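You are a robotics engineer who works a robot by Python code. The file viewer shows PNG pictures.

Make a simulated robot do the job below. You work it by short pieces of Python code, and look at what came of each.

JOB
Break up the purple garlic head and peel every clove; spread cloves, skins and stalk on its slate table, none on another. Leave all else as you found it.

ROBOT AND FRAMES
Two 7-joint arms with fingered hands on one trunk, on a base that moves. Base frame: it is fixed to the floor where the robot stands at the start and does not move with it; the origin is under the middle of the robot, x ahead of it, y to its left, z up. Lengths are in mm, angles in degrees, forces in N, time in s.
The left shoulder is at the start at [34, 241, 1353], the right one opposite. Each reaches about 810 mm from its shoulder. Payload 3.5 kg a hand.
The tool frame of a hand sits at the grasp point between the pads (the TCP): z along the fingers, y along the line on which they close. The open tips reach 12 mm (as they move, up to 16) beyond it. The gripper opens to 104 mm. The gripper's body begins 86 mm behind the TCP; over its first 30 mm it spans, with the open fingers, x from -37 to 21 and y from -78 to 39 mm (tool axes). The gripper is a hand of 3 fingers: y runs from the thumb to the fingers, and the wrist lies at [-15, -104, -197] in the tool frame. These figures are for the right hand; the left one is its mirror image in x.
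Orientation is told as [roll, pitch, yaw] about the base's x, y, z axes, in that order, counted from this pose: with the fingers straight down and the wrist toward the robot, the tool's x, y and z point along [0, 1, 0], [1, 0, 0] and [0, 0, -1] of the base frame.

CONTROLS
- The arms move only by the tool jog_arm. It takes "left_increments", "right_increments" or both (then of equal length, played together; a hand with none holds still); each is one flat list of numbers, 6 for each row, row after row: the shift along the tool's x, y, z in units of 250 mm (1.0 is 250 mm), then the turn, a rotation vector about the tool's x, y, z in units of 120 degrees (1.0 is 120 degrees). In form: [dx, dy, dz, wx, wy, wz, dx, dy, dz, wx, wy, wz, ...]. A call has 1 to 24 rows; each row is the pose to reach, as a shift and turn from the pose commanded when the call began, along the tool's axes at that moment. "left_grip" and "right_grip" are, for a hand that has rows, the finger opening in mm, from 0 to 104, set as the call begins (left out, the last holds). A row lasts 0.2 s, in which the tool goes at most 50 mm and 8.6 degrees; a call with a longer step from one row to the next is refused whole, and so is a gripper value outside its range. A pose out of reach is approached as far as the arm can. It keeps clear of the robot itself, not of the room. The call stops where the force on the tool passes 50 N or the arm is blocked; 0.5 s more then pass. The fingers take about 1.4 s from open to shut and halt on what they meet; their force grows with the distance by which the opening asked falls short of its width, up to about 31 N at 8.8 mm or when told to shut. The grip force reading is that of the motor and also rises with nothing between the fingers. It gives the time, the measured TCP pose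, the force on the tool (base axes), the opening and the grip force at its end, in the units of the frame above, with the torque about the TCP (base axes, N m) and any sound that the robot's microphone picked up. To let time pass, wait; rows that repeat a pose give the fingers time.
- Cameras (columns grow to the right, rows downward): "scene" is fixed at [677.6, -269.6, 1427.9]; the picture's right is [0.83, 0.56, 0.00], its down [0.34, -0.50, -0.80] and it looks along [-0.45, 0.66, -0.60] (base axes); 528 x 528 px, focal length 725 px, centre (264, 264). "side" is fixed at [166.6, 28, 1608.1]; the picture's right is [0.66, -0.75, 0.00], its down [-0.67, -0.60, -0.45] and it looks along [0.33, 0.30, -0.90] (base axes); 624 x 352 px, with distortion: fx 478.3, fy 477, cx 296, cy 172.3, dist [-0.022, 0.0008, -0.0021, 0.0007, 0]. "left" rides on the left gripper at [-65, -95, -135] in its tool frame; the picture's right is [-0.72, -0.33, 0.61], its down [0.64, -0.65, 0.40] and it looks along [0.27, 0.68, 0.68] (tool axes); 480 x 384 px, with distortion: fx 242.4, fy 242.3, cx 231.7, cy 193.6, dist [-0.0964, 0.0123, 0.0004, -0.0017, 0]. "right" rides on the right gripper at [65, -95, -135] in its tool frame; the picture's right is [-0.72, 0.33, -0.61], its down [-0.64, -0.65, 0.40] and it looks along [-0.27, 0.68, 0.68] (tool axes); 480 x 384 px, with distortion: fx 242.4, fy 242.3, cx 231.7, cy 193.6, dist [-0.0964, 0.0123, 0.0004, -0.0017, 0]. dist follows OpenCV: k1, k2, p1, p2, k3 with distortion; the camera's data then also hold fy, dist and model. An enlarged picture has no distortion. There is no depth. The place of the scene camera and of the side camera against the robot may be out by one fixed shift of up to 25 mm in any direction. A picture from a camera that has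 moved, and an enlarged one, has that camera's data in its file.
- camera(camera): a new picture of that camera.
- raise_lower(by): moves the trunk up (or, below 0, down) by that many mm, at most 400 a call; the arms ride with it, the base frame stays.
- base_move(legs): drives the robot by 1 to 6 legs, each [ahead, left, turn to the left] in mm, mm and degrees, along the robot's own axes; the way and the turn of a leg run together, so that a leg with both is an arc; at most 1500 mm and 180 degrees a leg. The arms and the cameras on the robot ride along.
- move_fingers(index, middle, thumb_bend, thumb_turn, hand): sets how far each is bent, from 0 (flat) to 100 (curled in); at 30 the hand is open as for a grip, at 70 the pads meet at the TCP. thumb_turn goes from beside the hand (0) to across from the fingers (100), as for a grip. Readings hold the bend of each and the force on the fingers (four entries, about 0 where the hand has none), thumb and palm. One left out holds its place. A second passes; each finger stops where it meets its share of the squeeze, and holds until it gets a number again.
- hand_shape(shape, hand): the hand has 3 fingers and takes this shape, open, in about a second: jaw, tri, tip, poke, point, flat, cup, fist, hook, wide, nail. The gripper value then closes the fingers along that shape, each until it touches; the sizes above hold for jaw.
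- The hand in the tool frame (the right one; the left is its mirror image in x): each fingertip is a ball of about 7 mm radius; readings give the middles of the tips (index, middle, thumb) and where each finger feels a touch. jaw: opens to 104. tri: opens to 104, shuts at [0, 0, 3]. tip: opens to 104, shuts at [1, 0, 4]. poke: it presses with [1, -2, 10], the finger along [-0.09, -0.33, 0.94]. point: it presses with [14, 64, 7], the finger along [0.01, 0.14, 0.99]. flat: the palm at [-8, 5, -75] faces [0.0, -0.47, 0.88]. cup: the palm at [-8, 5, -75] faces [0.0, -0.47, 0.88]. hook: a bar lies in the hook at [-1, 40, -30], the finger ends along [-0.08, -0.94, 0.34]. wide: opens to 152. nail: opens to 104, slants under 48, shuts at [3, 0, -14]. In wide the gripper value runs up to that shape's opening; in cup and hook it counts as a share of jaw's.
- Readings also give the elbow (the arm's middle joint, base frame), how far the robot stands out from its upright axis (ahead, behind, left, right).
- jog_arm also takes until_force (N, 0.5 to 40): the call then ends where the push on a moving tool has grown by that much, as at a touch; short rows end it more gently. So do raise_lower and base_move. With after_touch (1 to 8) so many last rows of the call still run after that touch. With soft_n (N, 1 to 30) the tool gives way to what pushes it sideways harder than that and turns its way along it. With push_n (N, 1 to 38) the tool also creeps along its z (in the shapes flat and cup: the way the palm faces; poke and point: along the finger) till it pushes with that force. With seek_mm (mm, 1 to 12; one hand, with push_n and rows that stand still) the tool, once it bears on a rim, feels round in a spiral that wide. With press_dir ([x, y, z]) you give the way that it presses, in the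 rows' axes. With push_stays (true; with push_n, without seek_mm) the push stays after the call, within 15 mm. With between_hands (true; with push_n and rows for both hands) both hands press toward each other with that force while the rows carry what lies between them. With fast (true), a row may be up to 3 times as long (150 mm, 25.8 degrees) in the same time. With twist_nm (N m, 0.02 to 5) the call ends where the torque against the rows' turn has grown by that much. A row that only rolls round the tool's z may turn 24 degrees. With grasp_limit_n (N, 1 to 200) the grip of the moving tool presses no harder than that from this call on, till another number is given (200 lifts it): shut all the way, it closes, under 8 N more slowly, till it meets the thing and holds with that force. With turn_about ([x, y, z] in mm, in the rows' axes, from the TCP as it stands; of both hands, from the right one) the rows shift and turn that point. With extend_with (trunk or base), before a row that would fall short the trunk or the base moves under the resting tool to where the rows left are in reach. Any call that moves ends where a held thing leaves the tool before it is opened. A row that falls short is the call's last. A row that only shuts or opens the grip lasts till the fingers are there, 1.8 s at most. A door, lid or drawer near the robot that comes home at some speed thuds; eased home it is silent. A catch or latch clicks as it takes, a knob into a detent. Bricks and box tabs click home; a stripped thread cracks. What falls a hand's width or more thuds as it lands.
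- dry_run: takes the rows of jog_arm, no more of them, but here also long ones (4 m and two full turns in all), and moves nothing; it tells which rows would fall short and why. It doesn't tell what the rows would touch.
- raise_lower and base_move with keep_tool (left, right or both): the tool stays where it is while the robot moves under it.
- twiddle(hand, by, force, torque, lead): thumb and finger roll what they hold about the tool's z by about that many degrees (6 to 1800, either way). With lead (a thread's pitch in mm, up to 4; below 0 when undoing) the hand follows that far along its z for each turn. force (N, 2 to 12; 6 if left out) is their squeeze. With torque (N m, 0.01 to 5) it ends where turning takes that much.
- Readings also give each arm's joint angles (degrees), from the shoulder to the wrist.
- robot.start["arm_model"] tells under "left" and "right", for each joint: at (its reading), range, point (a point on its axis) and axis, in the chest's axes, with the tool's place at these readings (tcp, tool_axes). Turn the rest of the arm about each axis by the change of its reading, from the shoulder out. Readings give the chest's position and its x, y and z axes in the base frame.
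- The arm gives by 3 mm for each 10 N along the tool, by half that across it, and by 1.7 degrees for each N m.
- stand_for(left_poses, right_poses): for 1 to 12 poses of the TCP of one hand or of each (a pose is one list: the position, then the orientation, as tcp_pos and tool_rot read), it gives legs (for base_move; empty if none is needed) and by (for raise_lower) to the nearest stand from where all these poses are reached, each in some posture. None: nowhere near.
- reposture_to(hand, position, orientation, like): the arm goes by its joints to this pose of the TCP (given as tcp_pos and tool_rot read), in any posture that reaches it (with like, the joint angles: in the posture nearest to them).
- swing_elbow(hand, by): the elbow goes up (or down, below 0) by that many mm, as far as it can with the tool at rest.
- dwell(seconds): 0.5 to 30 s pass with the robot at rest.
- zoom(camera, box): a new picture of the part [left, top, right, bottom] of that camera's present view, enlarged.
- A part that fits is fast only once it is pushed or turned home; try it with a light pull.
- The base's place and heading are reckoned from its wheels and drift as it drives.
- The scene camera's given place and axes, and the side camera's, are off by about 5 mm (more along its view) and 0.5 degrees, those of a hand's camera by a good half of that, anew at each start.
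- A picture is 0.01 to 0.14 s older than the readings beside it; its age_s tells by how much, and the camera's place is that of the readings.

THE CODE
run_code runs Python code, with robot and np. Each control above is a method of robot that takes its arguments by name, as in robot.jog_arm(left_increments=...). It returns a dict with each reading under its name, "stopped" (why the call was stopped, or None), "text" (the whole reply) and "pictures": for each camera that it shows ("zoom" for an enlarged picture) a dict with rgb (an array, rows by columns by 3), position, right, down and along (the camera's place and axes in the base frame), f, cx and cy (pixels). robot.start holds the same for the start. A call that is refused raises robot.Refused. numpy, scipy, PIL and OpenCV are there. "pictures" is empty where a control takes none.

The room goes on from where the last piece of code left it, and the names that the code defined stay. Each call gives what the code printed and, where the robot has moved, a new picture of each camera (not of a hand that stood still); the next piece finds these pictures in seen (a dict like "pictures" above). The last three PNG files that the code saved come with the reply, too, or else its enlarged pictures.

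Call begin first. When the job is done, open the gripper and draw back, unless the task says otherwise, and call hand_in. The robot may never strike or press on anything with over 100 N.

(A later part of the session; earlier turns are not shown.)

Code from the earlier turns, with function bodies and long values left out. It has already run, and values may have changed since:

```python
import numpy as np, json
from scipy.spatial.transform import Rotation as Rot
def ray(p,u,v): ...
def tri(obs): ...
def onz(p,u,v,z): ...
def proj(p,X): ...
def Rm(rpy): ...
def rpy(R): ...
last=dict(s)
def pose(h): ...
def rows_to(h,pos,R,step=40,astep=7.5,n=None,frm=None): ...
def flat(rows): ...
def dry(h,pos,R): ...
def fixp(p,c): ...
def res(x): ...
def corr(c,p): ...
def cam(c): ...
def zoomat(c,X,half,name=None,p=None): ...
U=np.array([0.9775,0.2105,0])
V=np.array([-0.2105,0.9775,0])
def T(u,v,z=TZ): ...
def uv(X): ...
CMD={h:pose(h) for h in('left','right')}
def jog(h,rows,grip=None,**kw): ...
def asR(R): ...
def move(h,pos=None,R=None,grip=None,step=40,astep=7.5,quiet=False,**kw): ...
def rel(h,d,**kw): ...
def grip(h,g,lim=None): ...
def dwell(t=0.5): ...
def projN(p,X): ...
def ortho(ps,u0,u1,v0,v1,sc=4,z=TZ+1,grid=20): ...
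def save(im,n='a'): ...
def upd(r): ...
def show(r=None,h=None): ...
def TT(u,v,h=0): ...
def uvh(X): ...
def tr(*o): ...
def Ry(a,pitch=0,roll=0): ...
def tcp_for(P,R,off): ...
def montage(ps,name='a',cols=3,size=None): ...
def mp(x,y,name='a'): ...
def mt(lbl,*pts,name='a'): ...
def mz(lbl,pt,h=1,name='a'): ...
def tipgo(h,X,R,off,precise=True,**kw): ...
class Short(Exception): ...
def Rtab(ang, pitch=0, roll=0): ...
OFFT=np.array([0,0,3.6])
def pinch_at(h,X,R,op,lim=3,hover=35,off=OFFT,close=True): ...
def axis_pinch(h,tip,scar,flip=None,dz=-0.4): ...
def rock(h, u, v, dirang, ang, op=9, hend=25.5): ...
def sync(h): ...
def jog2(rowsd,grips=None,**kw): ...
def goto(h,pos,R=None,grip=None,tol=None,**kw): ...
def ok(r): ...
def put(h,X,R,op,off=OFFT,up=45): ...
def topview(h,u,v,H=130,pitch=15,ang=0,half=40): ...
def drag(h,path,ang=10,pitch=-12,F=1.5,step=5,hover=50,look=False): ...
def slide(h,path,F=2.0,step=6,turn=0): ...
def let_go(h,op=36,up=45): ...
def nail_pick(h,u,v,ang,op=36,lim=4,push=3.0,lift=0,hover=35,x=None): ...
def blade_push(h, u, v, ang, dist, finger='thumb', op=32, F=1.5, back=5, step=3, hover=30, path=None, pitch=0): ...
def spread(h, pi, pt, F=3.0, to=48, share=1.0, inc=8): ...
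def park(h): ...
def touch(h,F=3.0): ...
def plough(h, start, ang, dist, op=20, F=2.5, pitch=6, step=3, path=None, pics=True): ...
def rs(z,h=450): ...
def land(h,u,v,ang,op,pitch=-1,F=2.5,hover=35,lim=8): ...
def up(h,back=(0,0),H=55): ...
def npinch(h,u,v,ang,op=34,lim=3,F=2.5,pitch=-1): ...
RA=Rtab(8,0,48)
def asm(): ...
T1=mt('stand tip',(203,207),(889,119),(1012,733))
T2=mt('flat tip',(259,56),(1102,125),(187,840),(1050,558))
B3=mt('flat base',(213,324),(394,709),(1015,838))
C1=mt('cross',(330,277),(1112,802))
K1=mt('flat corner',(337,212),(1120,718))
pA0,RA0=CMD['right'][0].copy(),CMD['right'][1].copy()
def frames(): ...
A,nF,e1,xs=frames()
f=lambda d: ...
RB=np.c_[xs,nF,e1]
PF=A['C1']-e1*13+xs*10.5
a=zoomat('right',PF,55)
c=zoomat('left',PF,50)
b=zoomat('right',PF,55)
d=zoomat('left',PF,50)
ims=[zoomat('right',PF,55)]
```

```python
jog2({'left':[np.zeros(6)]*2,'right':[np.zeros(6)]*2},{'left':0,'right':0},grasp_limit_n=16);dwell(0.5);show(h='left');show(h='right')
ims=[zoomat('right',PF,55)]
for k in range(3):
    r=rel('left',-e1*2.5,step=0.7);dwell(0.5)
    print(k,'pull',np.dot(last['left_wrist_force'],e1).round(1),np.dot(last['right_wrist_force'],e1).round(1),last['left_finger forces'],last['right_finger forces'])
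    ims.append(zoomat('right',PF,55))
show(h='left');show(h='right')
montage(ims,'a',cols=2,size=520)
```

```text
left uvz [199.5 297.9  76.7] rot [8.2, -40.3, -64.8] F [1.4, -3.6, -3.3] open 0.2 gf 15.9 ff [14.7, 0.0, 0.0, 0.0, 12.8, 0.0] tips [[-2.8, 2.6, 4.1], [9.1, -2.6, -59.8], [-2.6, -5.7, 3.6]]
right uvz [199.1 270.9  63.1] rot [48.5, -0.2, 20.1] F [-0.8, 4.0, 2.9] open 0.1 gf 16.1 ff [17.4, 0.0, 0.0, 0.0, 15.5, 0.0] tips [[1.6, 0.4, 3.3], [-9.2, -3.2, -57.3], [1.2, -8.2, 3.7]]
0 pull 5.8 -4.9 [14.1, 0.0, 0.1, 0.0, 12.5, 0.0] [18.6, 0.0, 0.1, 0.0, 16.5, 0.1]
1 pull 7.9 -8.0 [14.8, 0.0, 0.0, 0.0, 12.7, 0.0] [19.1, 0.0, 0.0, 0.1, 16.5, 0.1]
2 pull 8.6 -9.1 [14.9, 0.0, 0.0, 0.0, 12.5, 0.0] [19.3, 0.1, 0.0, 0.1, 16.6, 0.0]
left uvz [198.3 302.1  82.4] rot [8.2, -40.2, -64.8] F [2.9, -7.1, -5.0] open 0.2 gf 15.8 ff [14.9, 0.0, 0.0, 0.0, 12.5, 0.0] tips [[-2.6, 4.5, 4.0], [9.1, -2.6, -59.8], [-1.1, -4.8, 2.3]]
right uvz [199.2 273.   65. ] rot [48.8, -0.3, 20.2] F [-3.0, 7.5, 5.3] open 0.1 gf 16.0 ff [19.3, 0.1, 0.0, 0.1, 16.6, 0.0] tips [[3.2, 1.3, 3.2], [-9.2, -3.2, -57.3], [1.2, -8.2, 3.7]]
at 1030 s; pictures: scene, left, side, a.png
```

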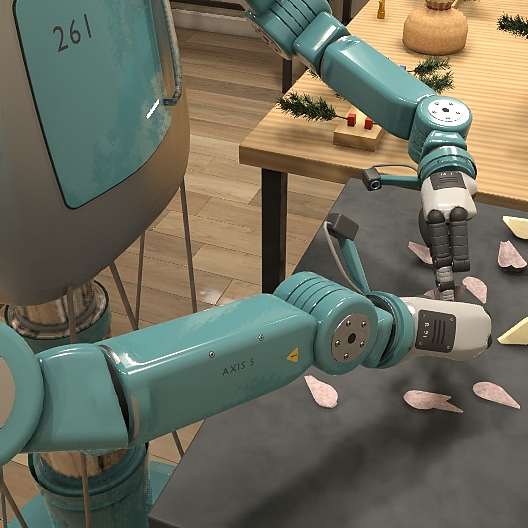

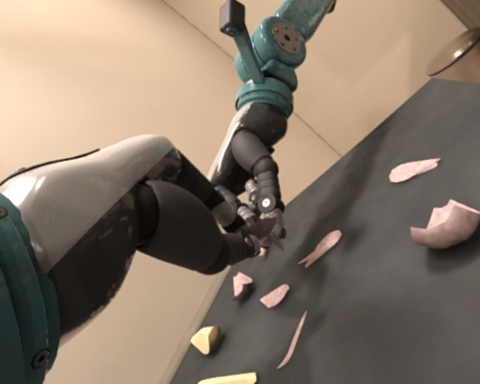

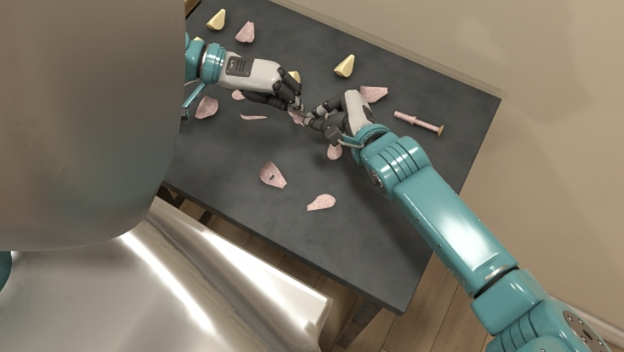

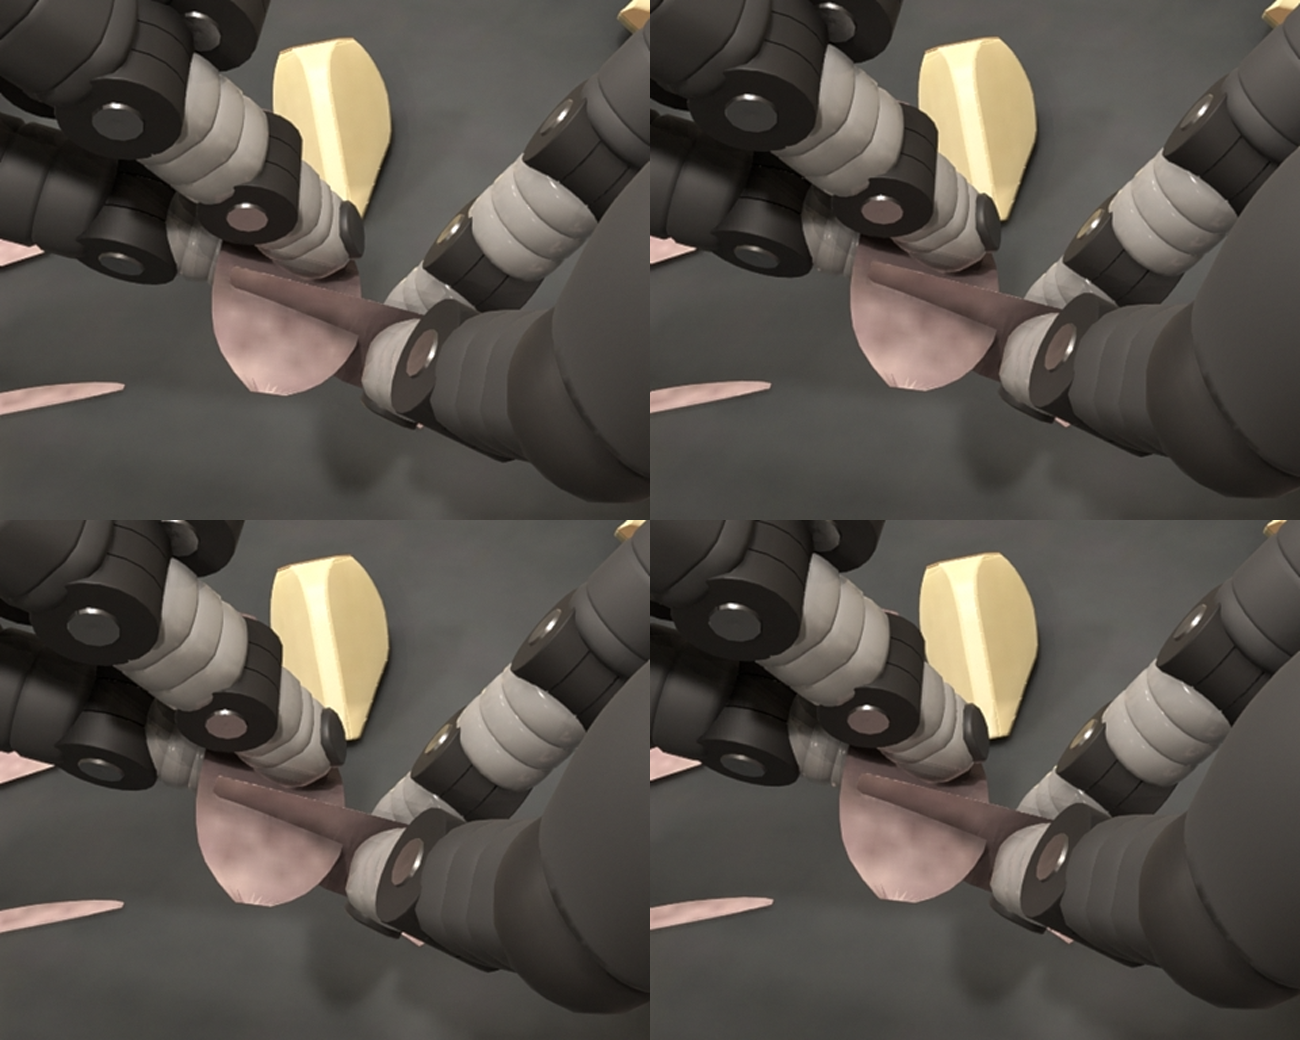

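```python
def pr(tag=''):
    print(tag,'pull',np.dot(last['left_wrist_force'],e1).round(1),np.dot(last['right_wrist_force'],e1).round(1),last['left_finger forces'],last['right_finger forces'])
XX=PF-e1*3
ims=[zoomat('right',XX,36)]
dwell(8);pr('dwell');ims.append(zoomat('right',XX,36))
jog2({'left':[np.zeros(6)]*2,'right':[np.zeros(6)]*2},{'left':0,'right':0},grasp_limit_n=24);dwell(0.5);pr('24')
for k in range(2):
    r=rel('left',-e1*3,step=0.7);dwell(0.5);pr(k)
    ims.append(zoomat('right',XX,36))
show(h='left');show(h='right')
montage(ims,'a',cols=2,size=560)
```

```text
dwell pull 9.2 -9.1 [15.0, 0.0, 0.0, 0.0, 12.6, 0.1] [18.8, 0.0, 0.0, 0.0, 16.1, 0.1]
24 pull 9.6 -10.5 [20.9, 0.1, 0.1, 0.0, 18.2, 0.0] [24.8, 0.1, 0.0, 0.1, 21.8, 0.1]
0 pull 11.1 -11.1 [20.4, 0.0, 0.1, 0.1, 17.7, 0.0] [25.6, 0.1, 0.0, 0.1, 22.0, 0.0]
1 pull 13.6 -13.9 [20.4, 0.0, 0.1, 0.0, 17.1, 0.0] [26.2, 0.0, 0.0, 0.1, 22.0, 0.0]
left uvz [196.7 302.5  84.2] rot [8.1, -40.2, -64.8] F [4.3, -10.9, -8.2] open 0.2 gf 23.6 ff [20.4, 0.0, 0.1, 0.0, 17.1, 0.0] tips [[-1.6, 3.9, 4.0], [9.1, -2.6, -59.8], [-1.1, -4.8, 2.3]]
right uvz [200.  276.2  66.5] rot [49.1, -0.4, 20.3] F [-4.6, 11.5, 8.0] open 0.1 gf 23.6 ff [26.2, 0.0, 0.0, 0.1, 22.0, 0.0] tips [[2.8, 1.3, 3.7], [-9.2, -3.2, -57.3], [0.8, -7.3, 3.7]]
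at 1043 s; pictures: scene, left, side, a.png
```

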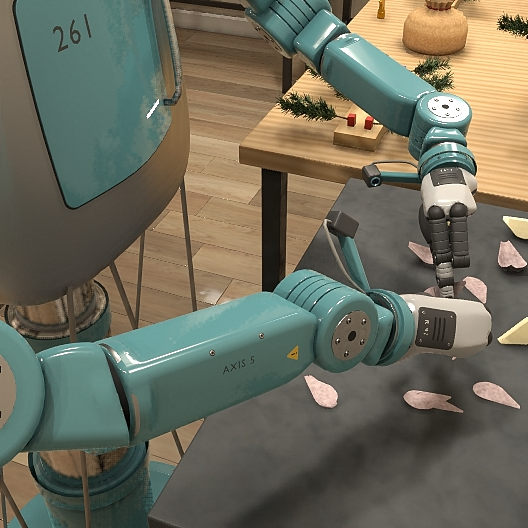

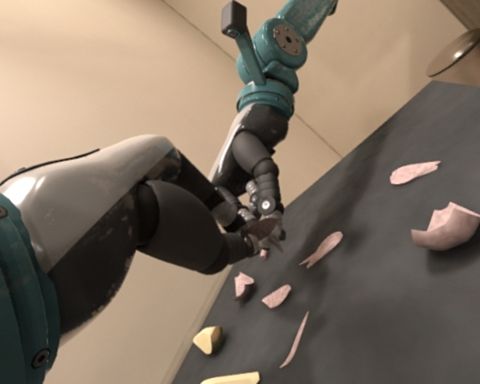

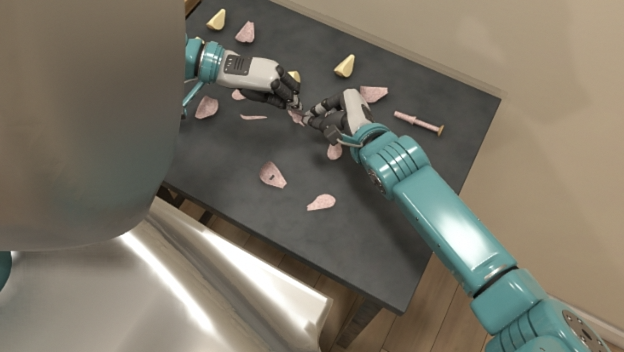

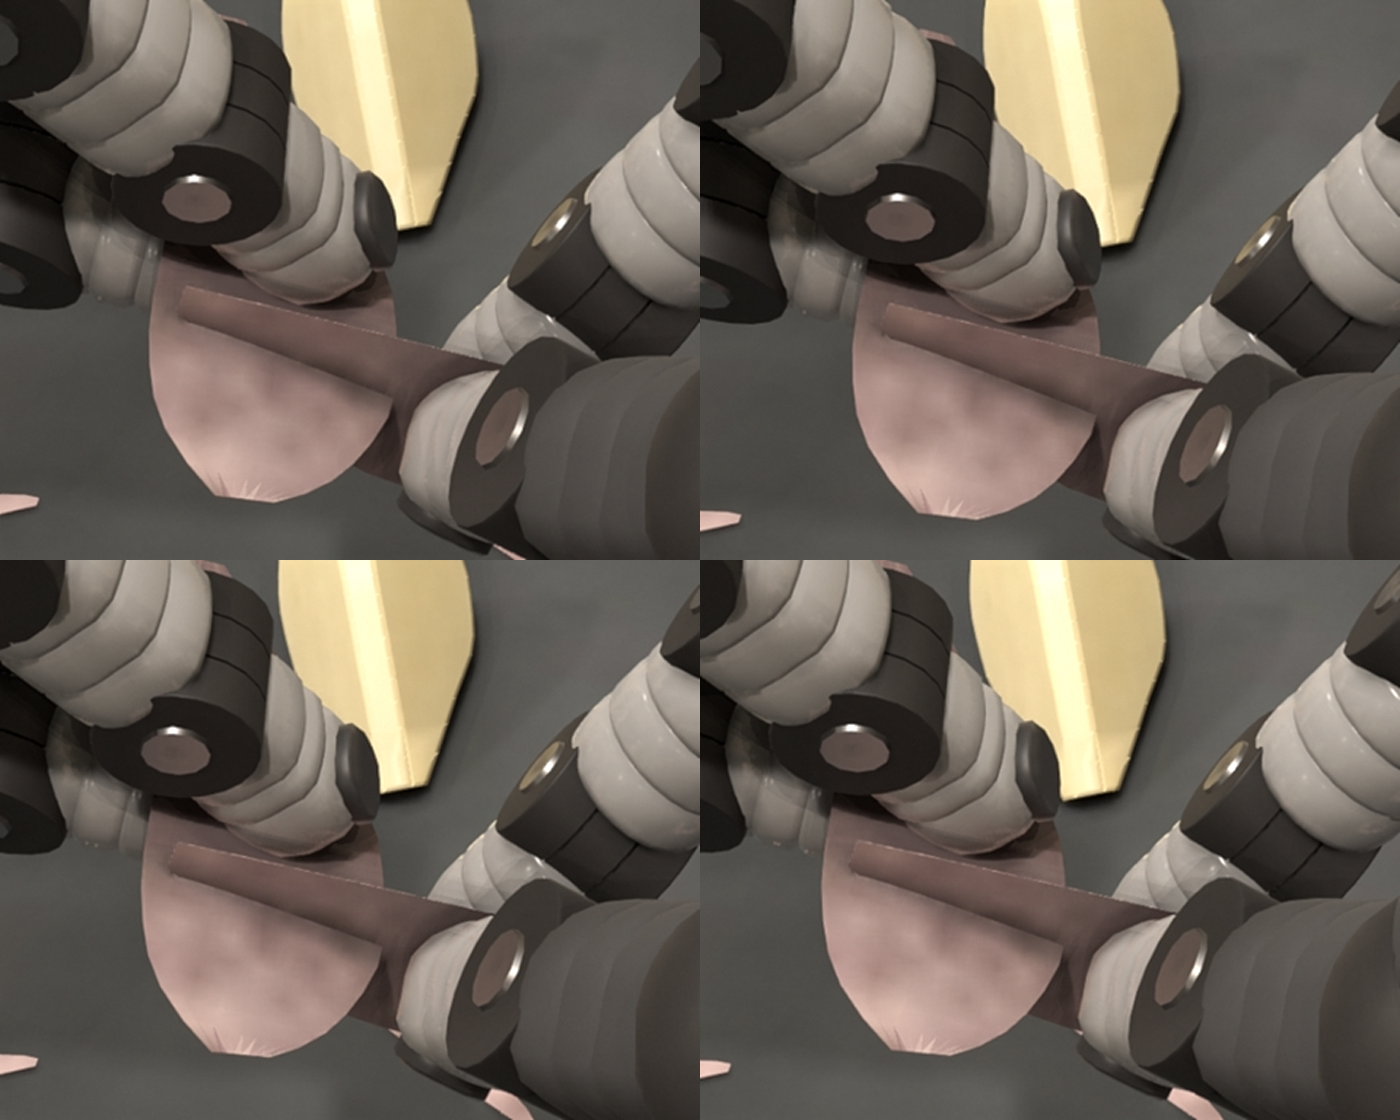

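```python
jog2({'left':[np.zeros(6)]*2,'right':[np.zeros(6)]*2},{'left':0,'right':0},grasp_limit_n=31);dwell(0.5);pr('31')
ims=[];prev=13
for k in range(4):
    r=rel('left',-e1*3.5,step=0.8);dwell(0.5);pr(k)
    ims.append(zoomat('right',XX-e1*4,40))
    cur=np.dot(last['left_wrist_force'],e1)
    if cur<prev-3 or r['stopped']: break
    prev=cur
show(h='left');show(h='right')
montage(ims,'a',cols=2,size=560)
```

```text
31 pull 13.6 -13.3 [27.9, 0.0, 0.0, 0.0, 24.2, 0.0] [33.6, 0.1, 0.0, 0.1, 29.5, 0.0]
0 pull 16.9 -15.7 [27.4, 0.0, 0.0, 0.0, 23.4, 0.1] [34.1, 0.0, 0.0, 0.0, 30.0, 0.1]
1 pull 18.6 -19.8 [29.6, 0.1, 0.0, 0.1, 24.8, 0.0] [35.3, 0.0, 0.1, 0.0, 28.9, 0.1]
2 pull 19.5 -21.0 [29.5, 0.1, 0.0, 0.0, 24.6, 0.0] [36.8, 0.0, 0.0, 0.1, 28.8, 0.0]
3 pull 20.2 -19.9 [29.4, 0.1, 0.0, 0.0, 24.4, 0.0] [37.6, 0.0, 0.1, 0.0, 28.6, 0.1]
left uvz [191.2 309.4  94. ] rot [8.0, -40.4, -64.9] F [6.0, -15.0, -13.2] open 0.2 gf 30.9 ff [29.4, 0.1, 0.0, 0.0, 24.4, 0.0] tips [[-1.5, 5.9, 4.2], [9.1, -2.6, -59.8], [-2.2, -3.0, 2.8]]
right uvz [199.5 279.8  70.5] rot [49.6, -0.5, 20.4] F [-6.1, 15.5, 12.5] open 0.1 gf 30.5 ff [37.6, 0.0, 0.1, 0.0, 28.6, 0.1] tips [[3.2, 1.1, 3.2], [-9.2, -3.2, -57.3], [-2.6, -6.0, 1.5]]
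at 1051 s; pictures: scene, right, left, side, a.png
```

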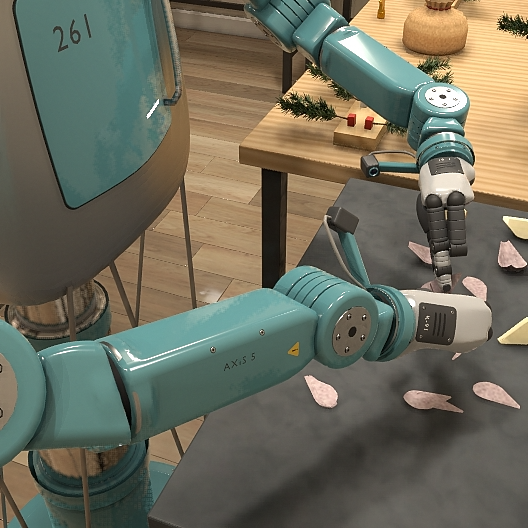

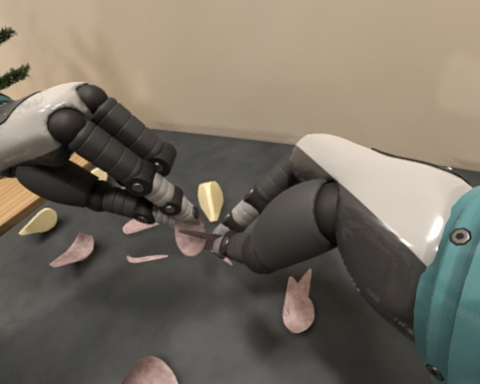

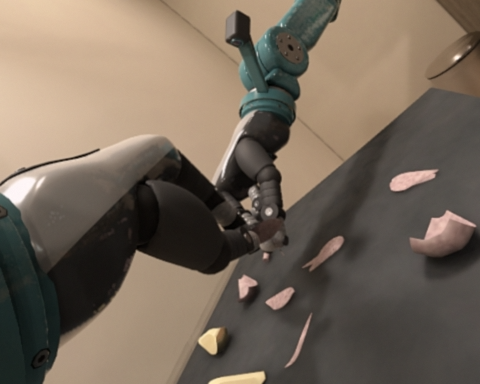

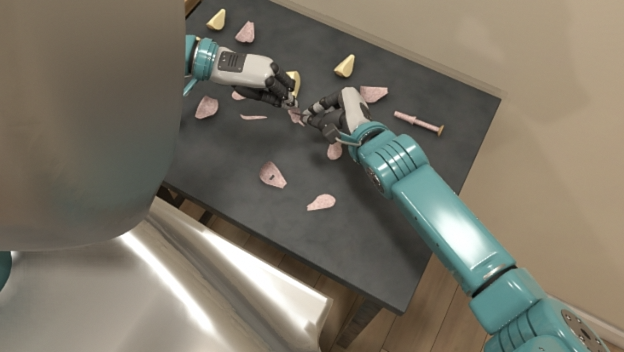

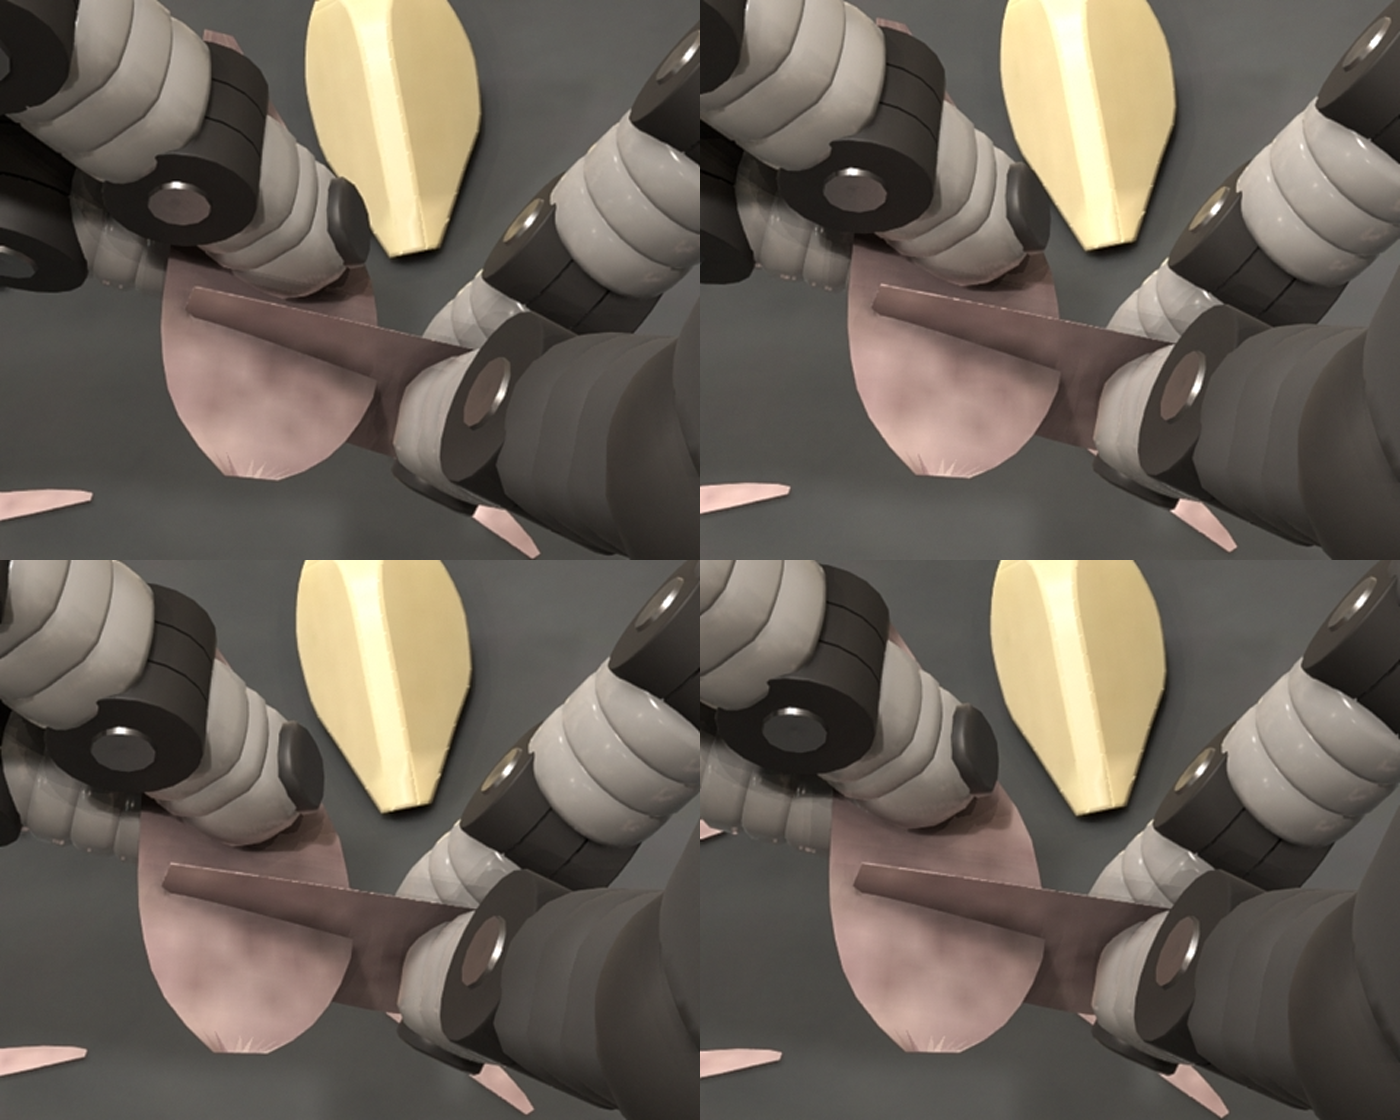

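```python
for k in range(10):
    Fv=np.array(last['left_wrist_force'])-np.array(last['right_wrist_force']);Fv/=2
    if np.linalg.norm(Fv)<1.5: break
    d=Fv/np.linalg.norm(Fv)*min(6,np.linalg.norm(Fv)*0.9)
    rel('left',d,step=1.2);dwell(0.5);pr(k)
jog2({'left':[np.zeros(6)]*2,'right':[np.zeros(6)]*2},{'left':0,'right':0},grasp_limit_n=10);dwell(0.5);pr('10')
show(h='left');show(h='right')
a=zoomat('right',XX,50);b=zoomat('left',XX,45);c=zoomat('side',XX,18)
montage([a,b,c],'a',cols=2,size=560)
```

```text
0 pull 15.6 -15.9 [29.6, 0.1, 0.1, 0.1, 25.8, 0.1] [35.8, 0.0, 0.0, 0.0, 28.8, 0.0]
1 pull 11.4 -10.5 [29.8, 0.0, 0.0, 0.0, 27.1, 0.0] [34.4, 0.0, 0.0, 0.1, 28.6, 0.0]
2 pull 7.0 -7.0 [30.0, 0.0, 0.0, 0.0, 28.0, 0.0] [33.0, 0.0, 0.1, 0.0, 28.6, 0.0]
3 pull 2.7 -3.2 [30.2, 0.0, 0.1, 0.0, 29.5, 0.0] [31.5, 0.0, 0.1, 0.0, 28.8, 0.0]
4 pull -0.6 0.8 [30.3, 0.0, 0.1, 0.0, 30.9, 0.1] [29.8, 0.0, 0.1, 0.1, 29.2, 0.0]
5 pull 0.3 -0.6 [30.7, 0.0, 0.1, 0.1, 30.1, 0.0] [30.2, 0.0, 0.0, 0.0, 29.2, 0.0]
10 pull 0.1 1.3 [10.1, 0.0, 0.0, 0.0, 10.4, 0.0] [12.1, 0.1, 0.0, 0.0, 13.2, 0.1]
left uvz [192.6 298.2  83.3] rot [8.4, -40.3, -64.8] F [0.7, 0.0, 0.2] open 0.2 gf 10.5 ff [10.1, 0.0, 0.0, 0.0, 10.4, 0.0] tips [[-4.2, 5.1, 3.7], [9.1, -2.6, -59.8], [-2.5, -4.4, 2.1]]
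right uvz [199.1 268.3  62.5] rot [48.0, -0.1, 20.3] F [0.2, -1.1, -0.8] open 0.1 gf 10.8 ff [12.1, 0.1, 0.0, 0.0, 13.2, 0.1] tips [[2.1, 1.4, 3.5], [-9.2, -3.2, -57.3], [-1.7, -8.7, 3.1]]
at 1061 s; pictures: scene, right, left, side, a.png
```

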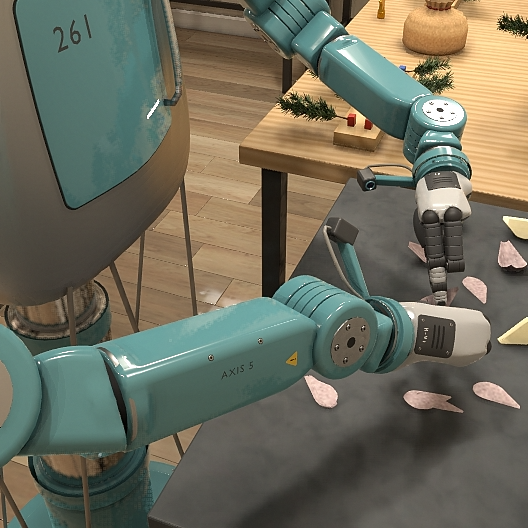

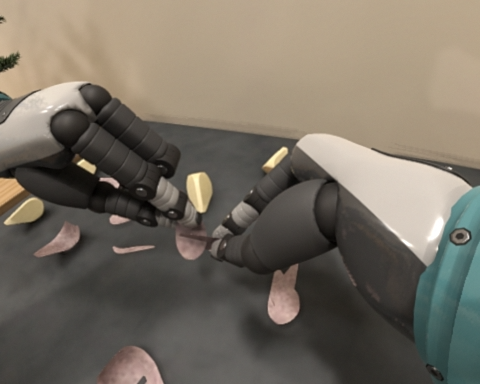

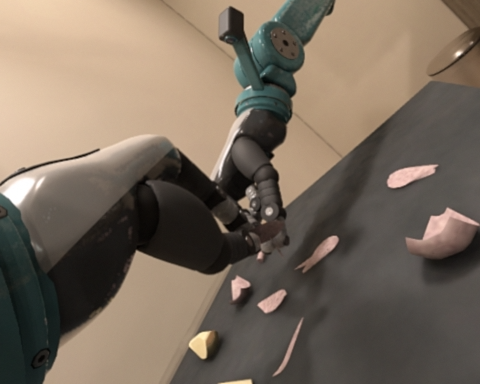

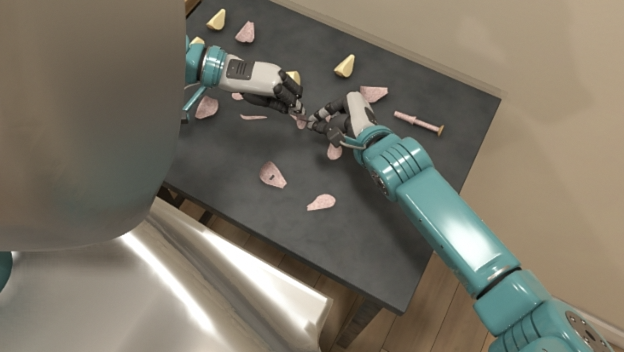

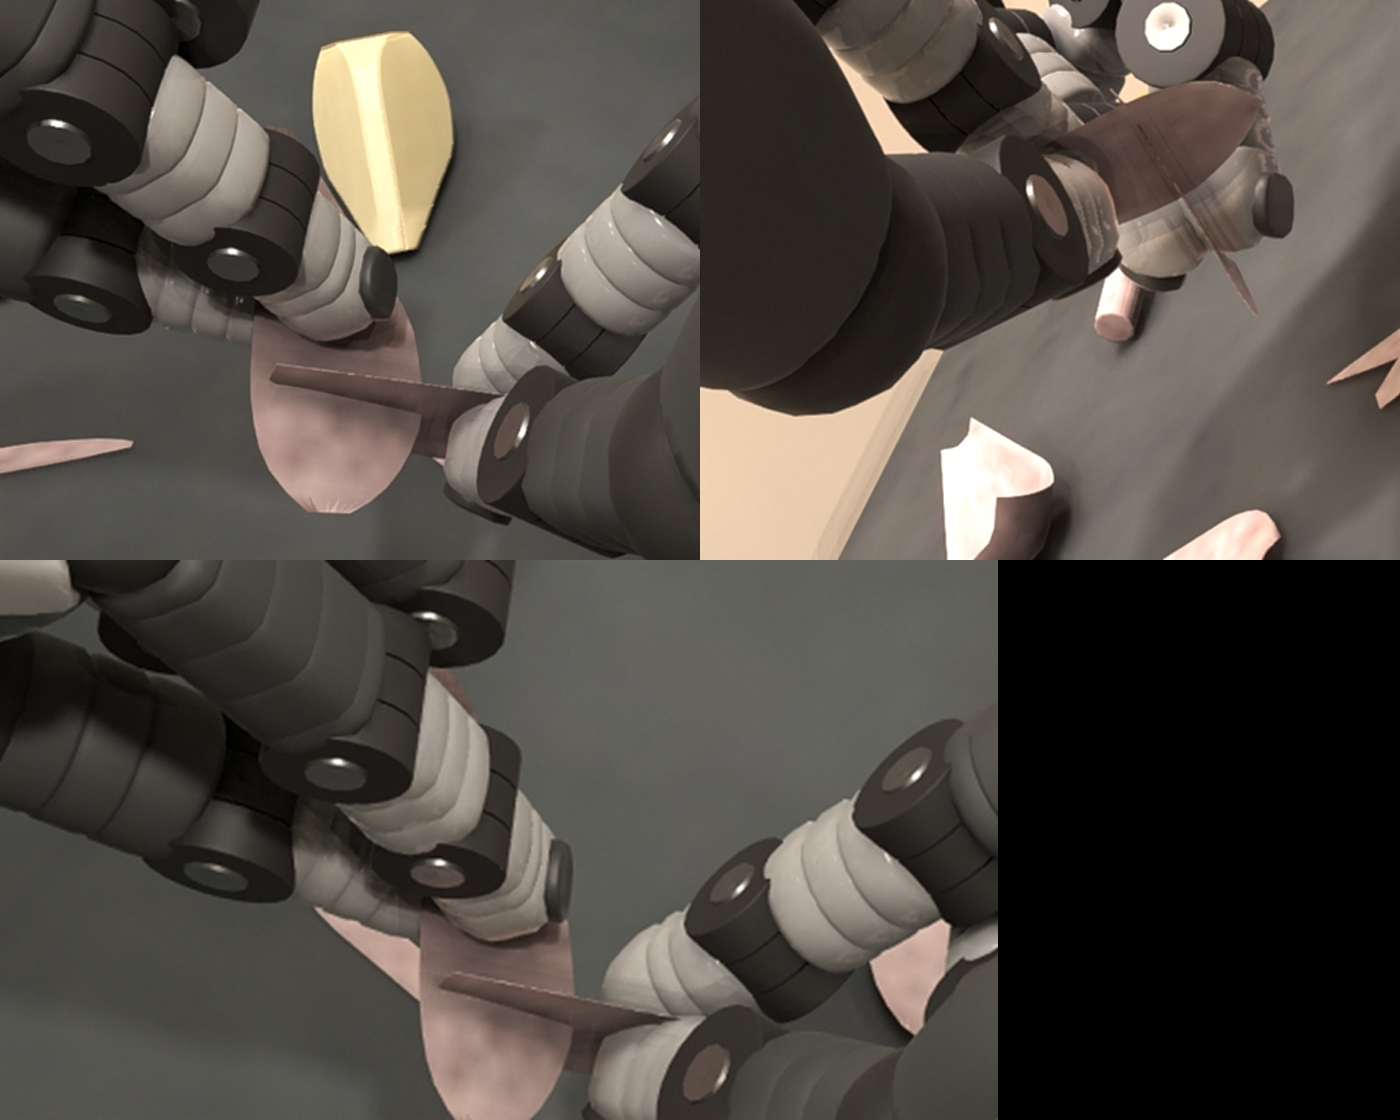

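```python
T1=mt('tip low',(270,383),(442,987),(1133,125))
C1=mt('cross',(419,412),(571,1030),(1178,197))
ax=(C1-T1)/np.linalg.norm(C1-T1);print(f(ax) if callable(f) else ax)
print([k for k in last if 'torque' in k])
def twist(h,P,ax,deg,astep=2.0,step=3):
    p,R=CMD[h];n=int(np.ceil(abs(deg)/astep));rows=[]
    for i in range(1,n+1):
        Q=Rot.from_rotvec(ax*np.radians(deg*i/n)).as_matrix()
        pn=P+Q@(p-P);rows.append(np.r_[R.T@(pn-p)/250,R.T@ax*deg*i/n/120])
    return jog(h,rows)
def tq():
    k=[k for k in last if 'torque' in k]
    out=[]
    for h in ('left','right'):
        kk=[x for x in k if h in x][0];M=np.array(last[kk])+np.cross((pose(h)[0]-C1)/1000,last[h+'_wrist_force'])
        out.append(round(float(M@ax),3))
    print('torque about line',out,'F',last['left_wrist_force'],last['right_wrist_force'],last['left_finger forces'],last['right_finger forces'])
jog2({'left':[np.zeros(6)]*2,'right':[np.zeros(6)]*2},{'left':0,'right':0},grasp_limit_n=28);dwell(0.5);tq()
ims=[zoomat('left',C1,45),zoomat('right',C1,45)]
for k in range(2):
    twist('left',C1,ax,10);dwell(0.5);tq()
ims+=[zoomat('left',C1,45),zoomat('right',C1,45)]
montage(ims,'a',cols=2,size=560)
```

```text
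tip low [179.2 290.9  79.3] [0.5, 0.5, 0.2]
cross [190.3 280.4  65. ] [0.1, 0.6, 0.5]
[ 0.53 -0.5  -0.69]
['left_ft_torque', 'right_ft_torque']
torque about line [-0.048, 0.022] F [-1.4, -1.2, 1.0] [0.8, 0.7, 0.2] [25.9, 0.0, 0.1, 0.0, 25.4, 0.0] [29.6, 0.0, 0.0, 0.0, 28.7, 0.0]
torque about line [-0.068, 0.06] F [-1.4, 0.9, 0.8] [1.1, -1.2, -0.6] [25.3, 0.0, 0.0, 0.1, 25.9, 0.0] [29.0, 0.0, 0.0, 0.0, 29.2, 0.0]
torque about line [-0.03, 0.045] F [-0.8, 0.4, 0.2] [0.2, -1.0, -0.4] [24.8, 0.1, 0.0, 0.1, 25.1, 0.1] [30.2, 0.1, 0.0, 0.0, 30.0, 0.0]
at 1067 s; pictures: scene, left, side, a.png
```

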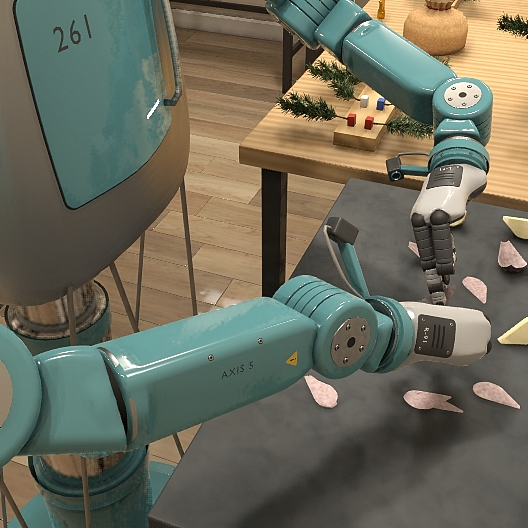

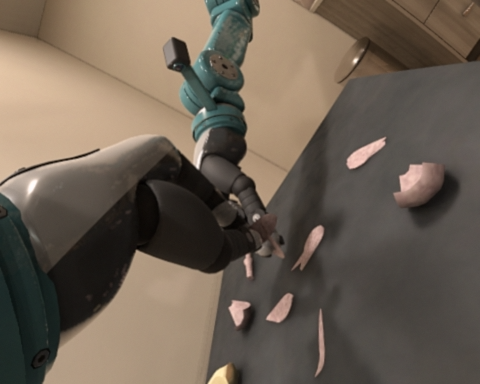

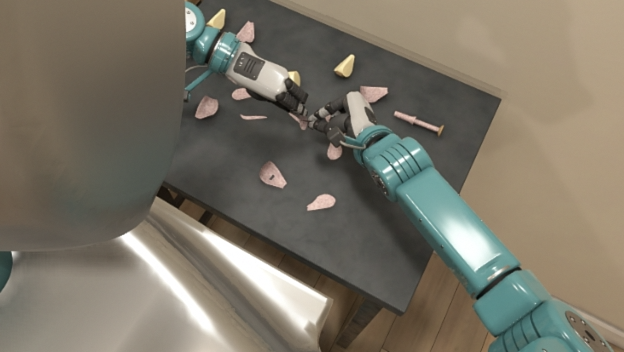

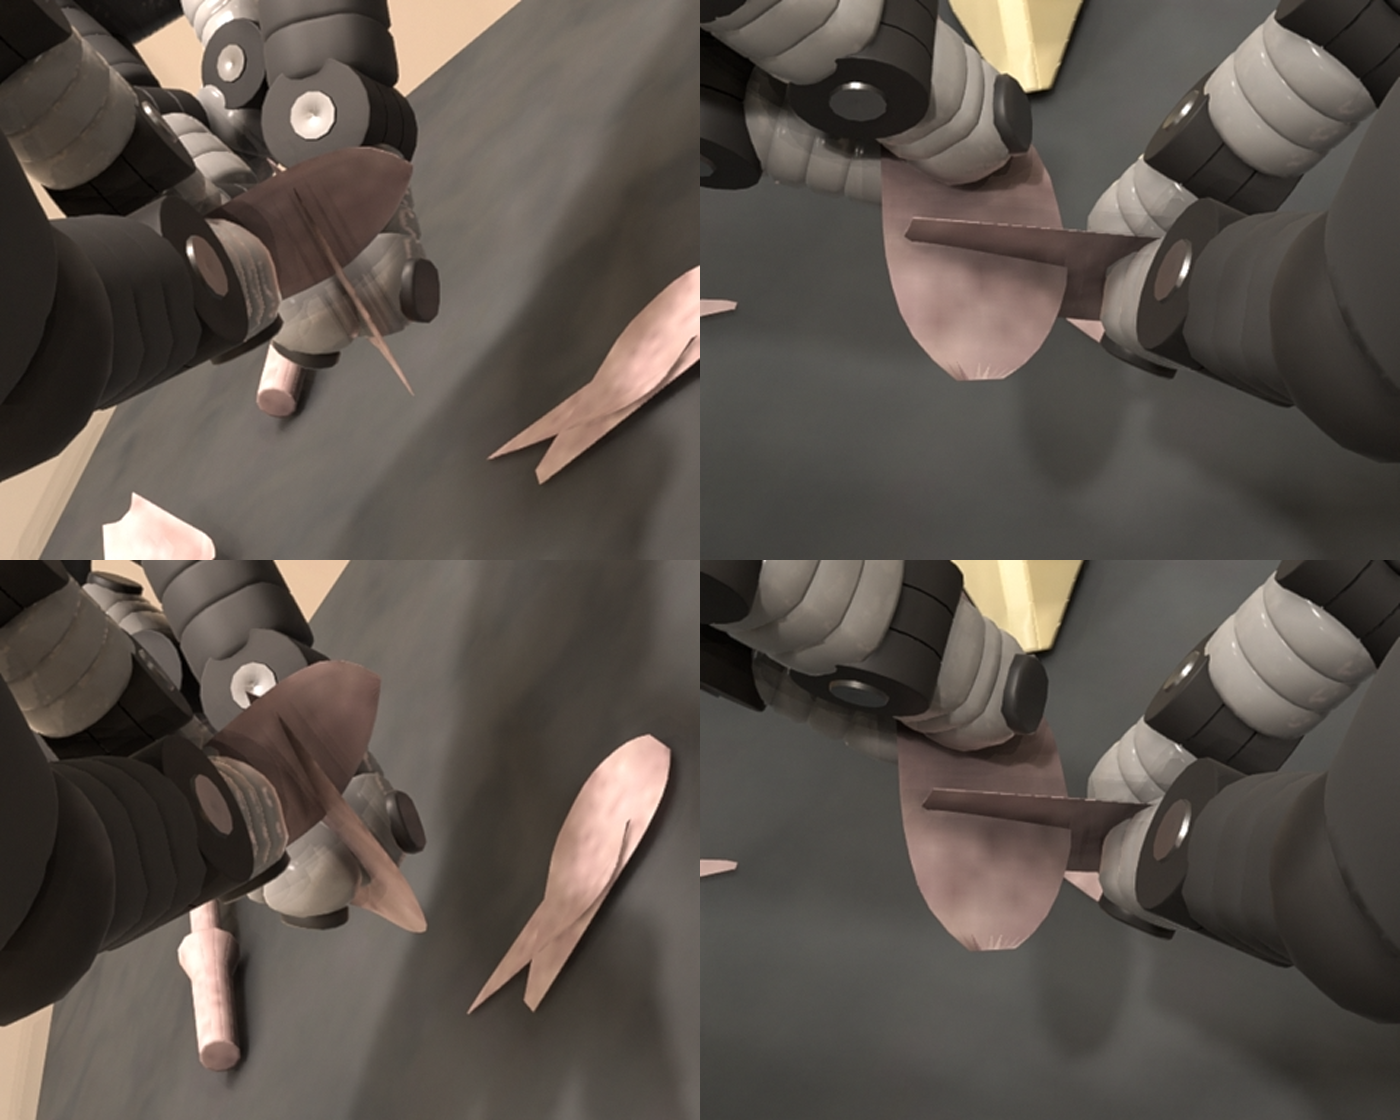

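```python
twist('left',C1,ax,-20);dwell(0.5);tq()
jog2({'left':[np.zeros(6)]*2,'right':[np.zeros(6)]*2},{'left':0,'right':0},grasp_limit_n=8);dwell(0.5)
grip('left',22);dwell(0.5)
zB=CMD['left'][1][:,2]
rel('left',-zB*35,step=5);rel('left',-zB*60+V*30,step=15)
X=C1
a=zoomat('right',X,55);b=zoomat('scene',X,40);c=zoomat('left',X,40);d=zoomat('side',X,25)
montage([a,b,c,d],'a',cols=2,size=520)
```

```text
torque about line [0.005, -0.033] F [-1.3, -0.3, 0.6] [1.2, -0.5, -1.0] [26.2, 0.0, 0.1, 0.0, 26.0, 0.1] [31.8, 0.1, 0.0, 0.0, 30.9, 0.0]
at 1076 s; pictures: scene, left, side, a.png
```

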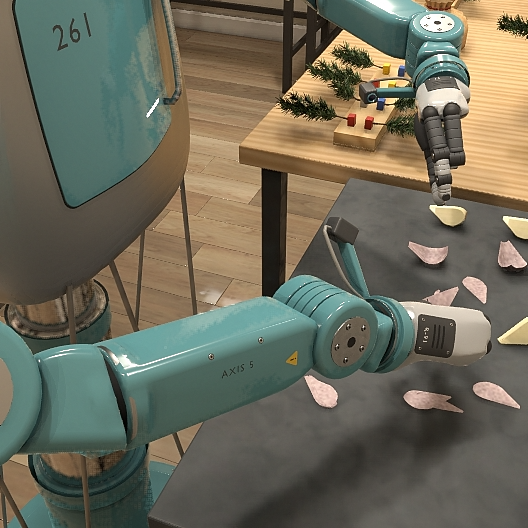

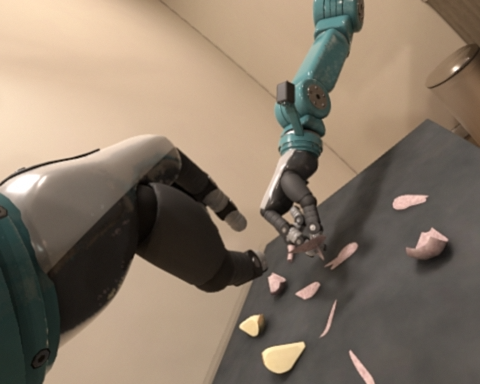

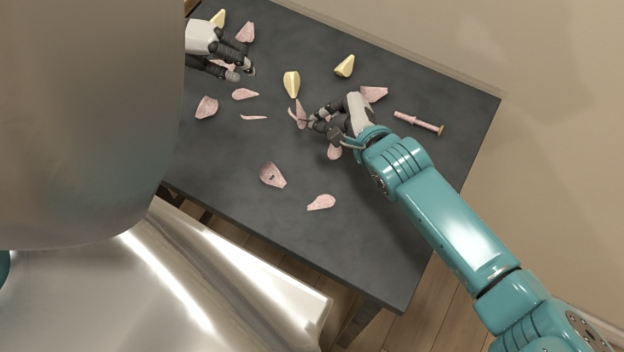

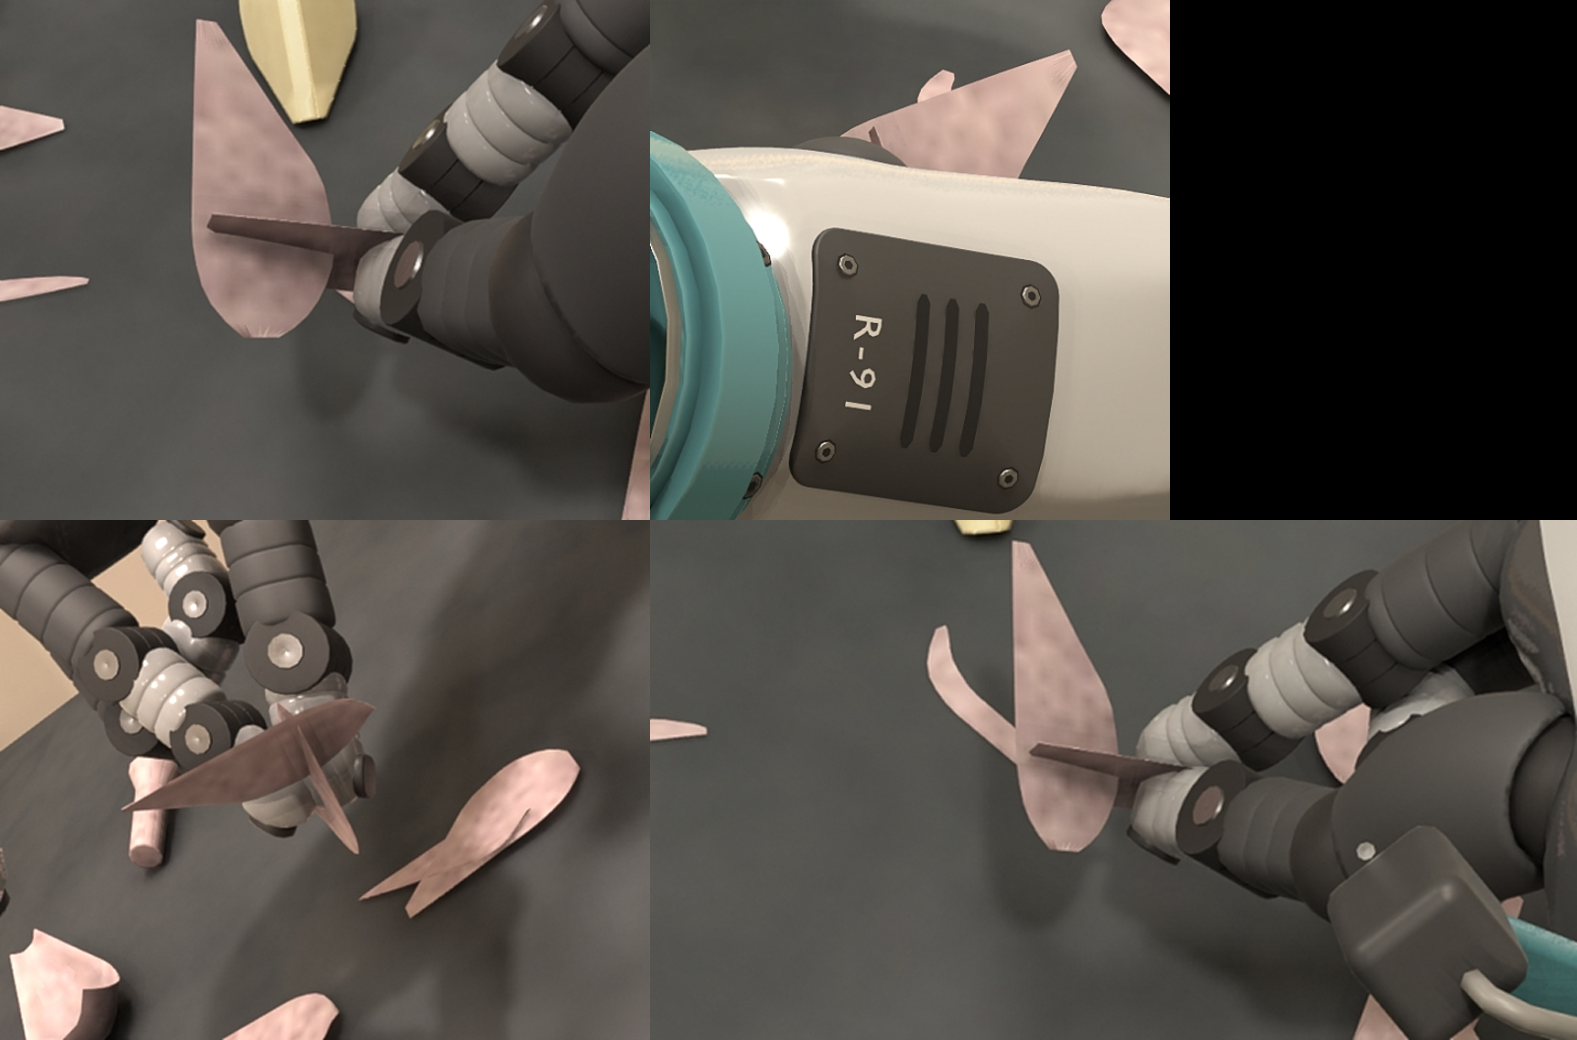

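```python
T1=mt('stand tip',(212,215),(872,129),(1035,744))
T2=mt('flat tip',(205,21),(1072,57),(123,809),(1020,542))
B3=mt('flat base',(262,337),(374,708),(1066,851))
C1=mt('cross',(333,254),(1117,776))
src=np.array([T1,T2,B3,C1]);dst=np.array([TT(162.5,311.8,3.8),TT(196.4,312.2,0.7),TT(148.1,301.2,2.3),TT(162.9,289.4,9.4)])
Q,rms=Rot.align_vectors(dst-dst.mean(0),src-src.mean(0));Q=Q.as_matrix();print(rms)
p,R=CMD['right'];Rn=Q@R;pn=dst.mean(0)+Q@(p-src.mean(0))
print(uvh(pn),Rot.from_matrix(Rn@Rm([0,0,0]).T).as_euler('xyz',degrees=True))
print(dry('right',pn+[0,0,20],Rn)[:150])
```

```text
stand tip [179.8 289.5  82.3] [0.3, 0.3, 0.0]
flat tip [206.4 307.1  92. ] [0.3, 0.7, 0.7, 0.2]
flat base [172.1 279.5  68.6] [0.2, 0.2, 0.1]
cross [191.5 280.6  63.7] [0.0, 0.0]
2.114420215940799
[163.44 280.98  20.31] [-22.67 -16.43 -11.34]
right hand would fall short: row 10, 11 (row 10: the arm would meet the robot's body; short by 2.0 mm and 3.0 degrees; no clear posture reaches the la
at 1076 s; pictures: scene, side
```

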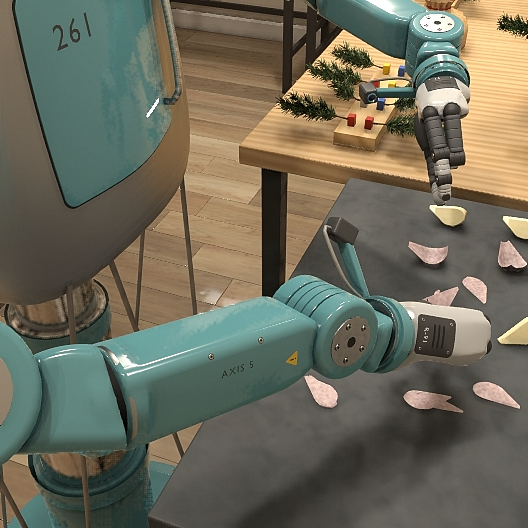

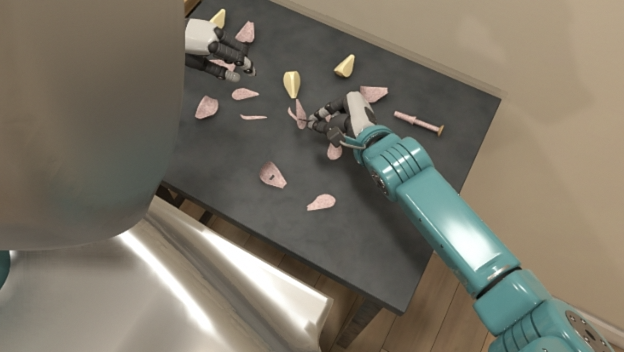

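```python
ok(move('left',TT(200,520,190),Rtab(-60,-15)))
Rn2=Rtab(-8,-12,-14)
print(dry('right',TT(172,275,40),Rn2)[:100])
ok(move('right',TT(172,275,50),Rn2,step=12,astep=5))
p,R=CMD['right'];p0_,R0_=TT(199.1,268.3,62.5),RA
low=[uvh(p+R@R0_.T@(x-p0_)).round(1) for x in src];print(low)
r=move('right',TT(172,275,21),Rn2,step=2,until_force=2.5);show(h='right')
grip('right',24);dwell(0.6)
rel('right',[0,0,40],step=8)
ok(move('right',TT(205,190,120),Rtab(30)))
X=TT(170,288,8)
a=zoomat('right',X,45);b=zoomat('scene',X,40);c=zoomat('side',X,25)
montage([a,b,c],'a',size=480)
```

```text
every row is in reach
right fingertips at the last pose, as now bent (base frame): [[492.0, 280.0, 8
[array([162.6, 304.9,  35.2]), array([194.1, 315.7,  33.8]), array([151.4, 290.1,  34.7]), array([169.6, 282.4,  37.8])]
right uvz [171.1 274.   21.2] rot [-14.3, -11.9, 4.2] F [-0.3, -0.7, -1.4] open 0.1 gf 7.3 ff [10.0, 0.0, 0.1, 0.0, 9.9, 0.0] tips [[1.4, 2.4, 4.1], [-8.7, -2.4, -58.8], [-4.7, -5.9, 2.2]]
at 1091 s; pictures: scene, right, left, side, a.png
```

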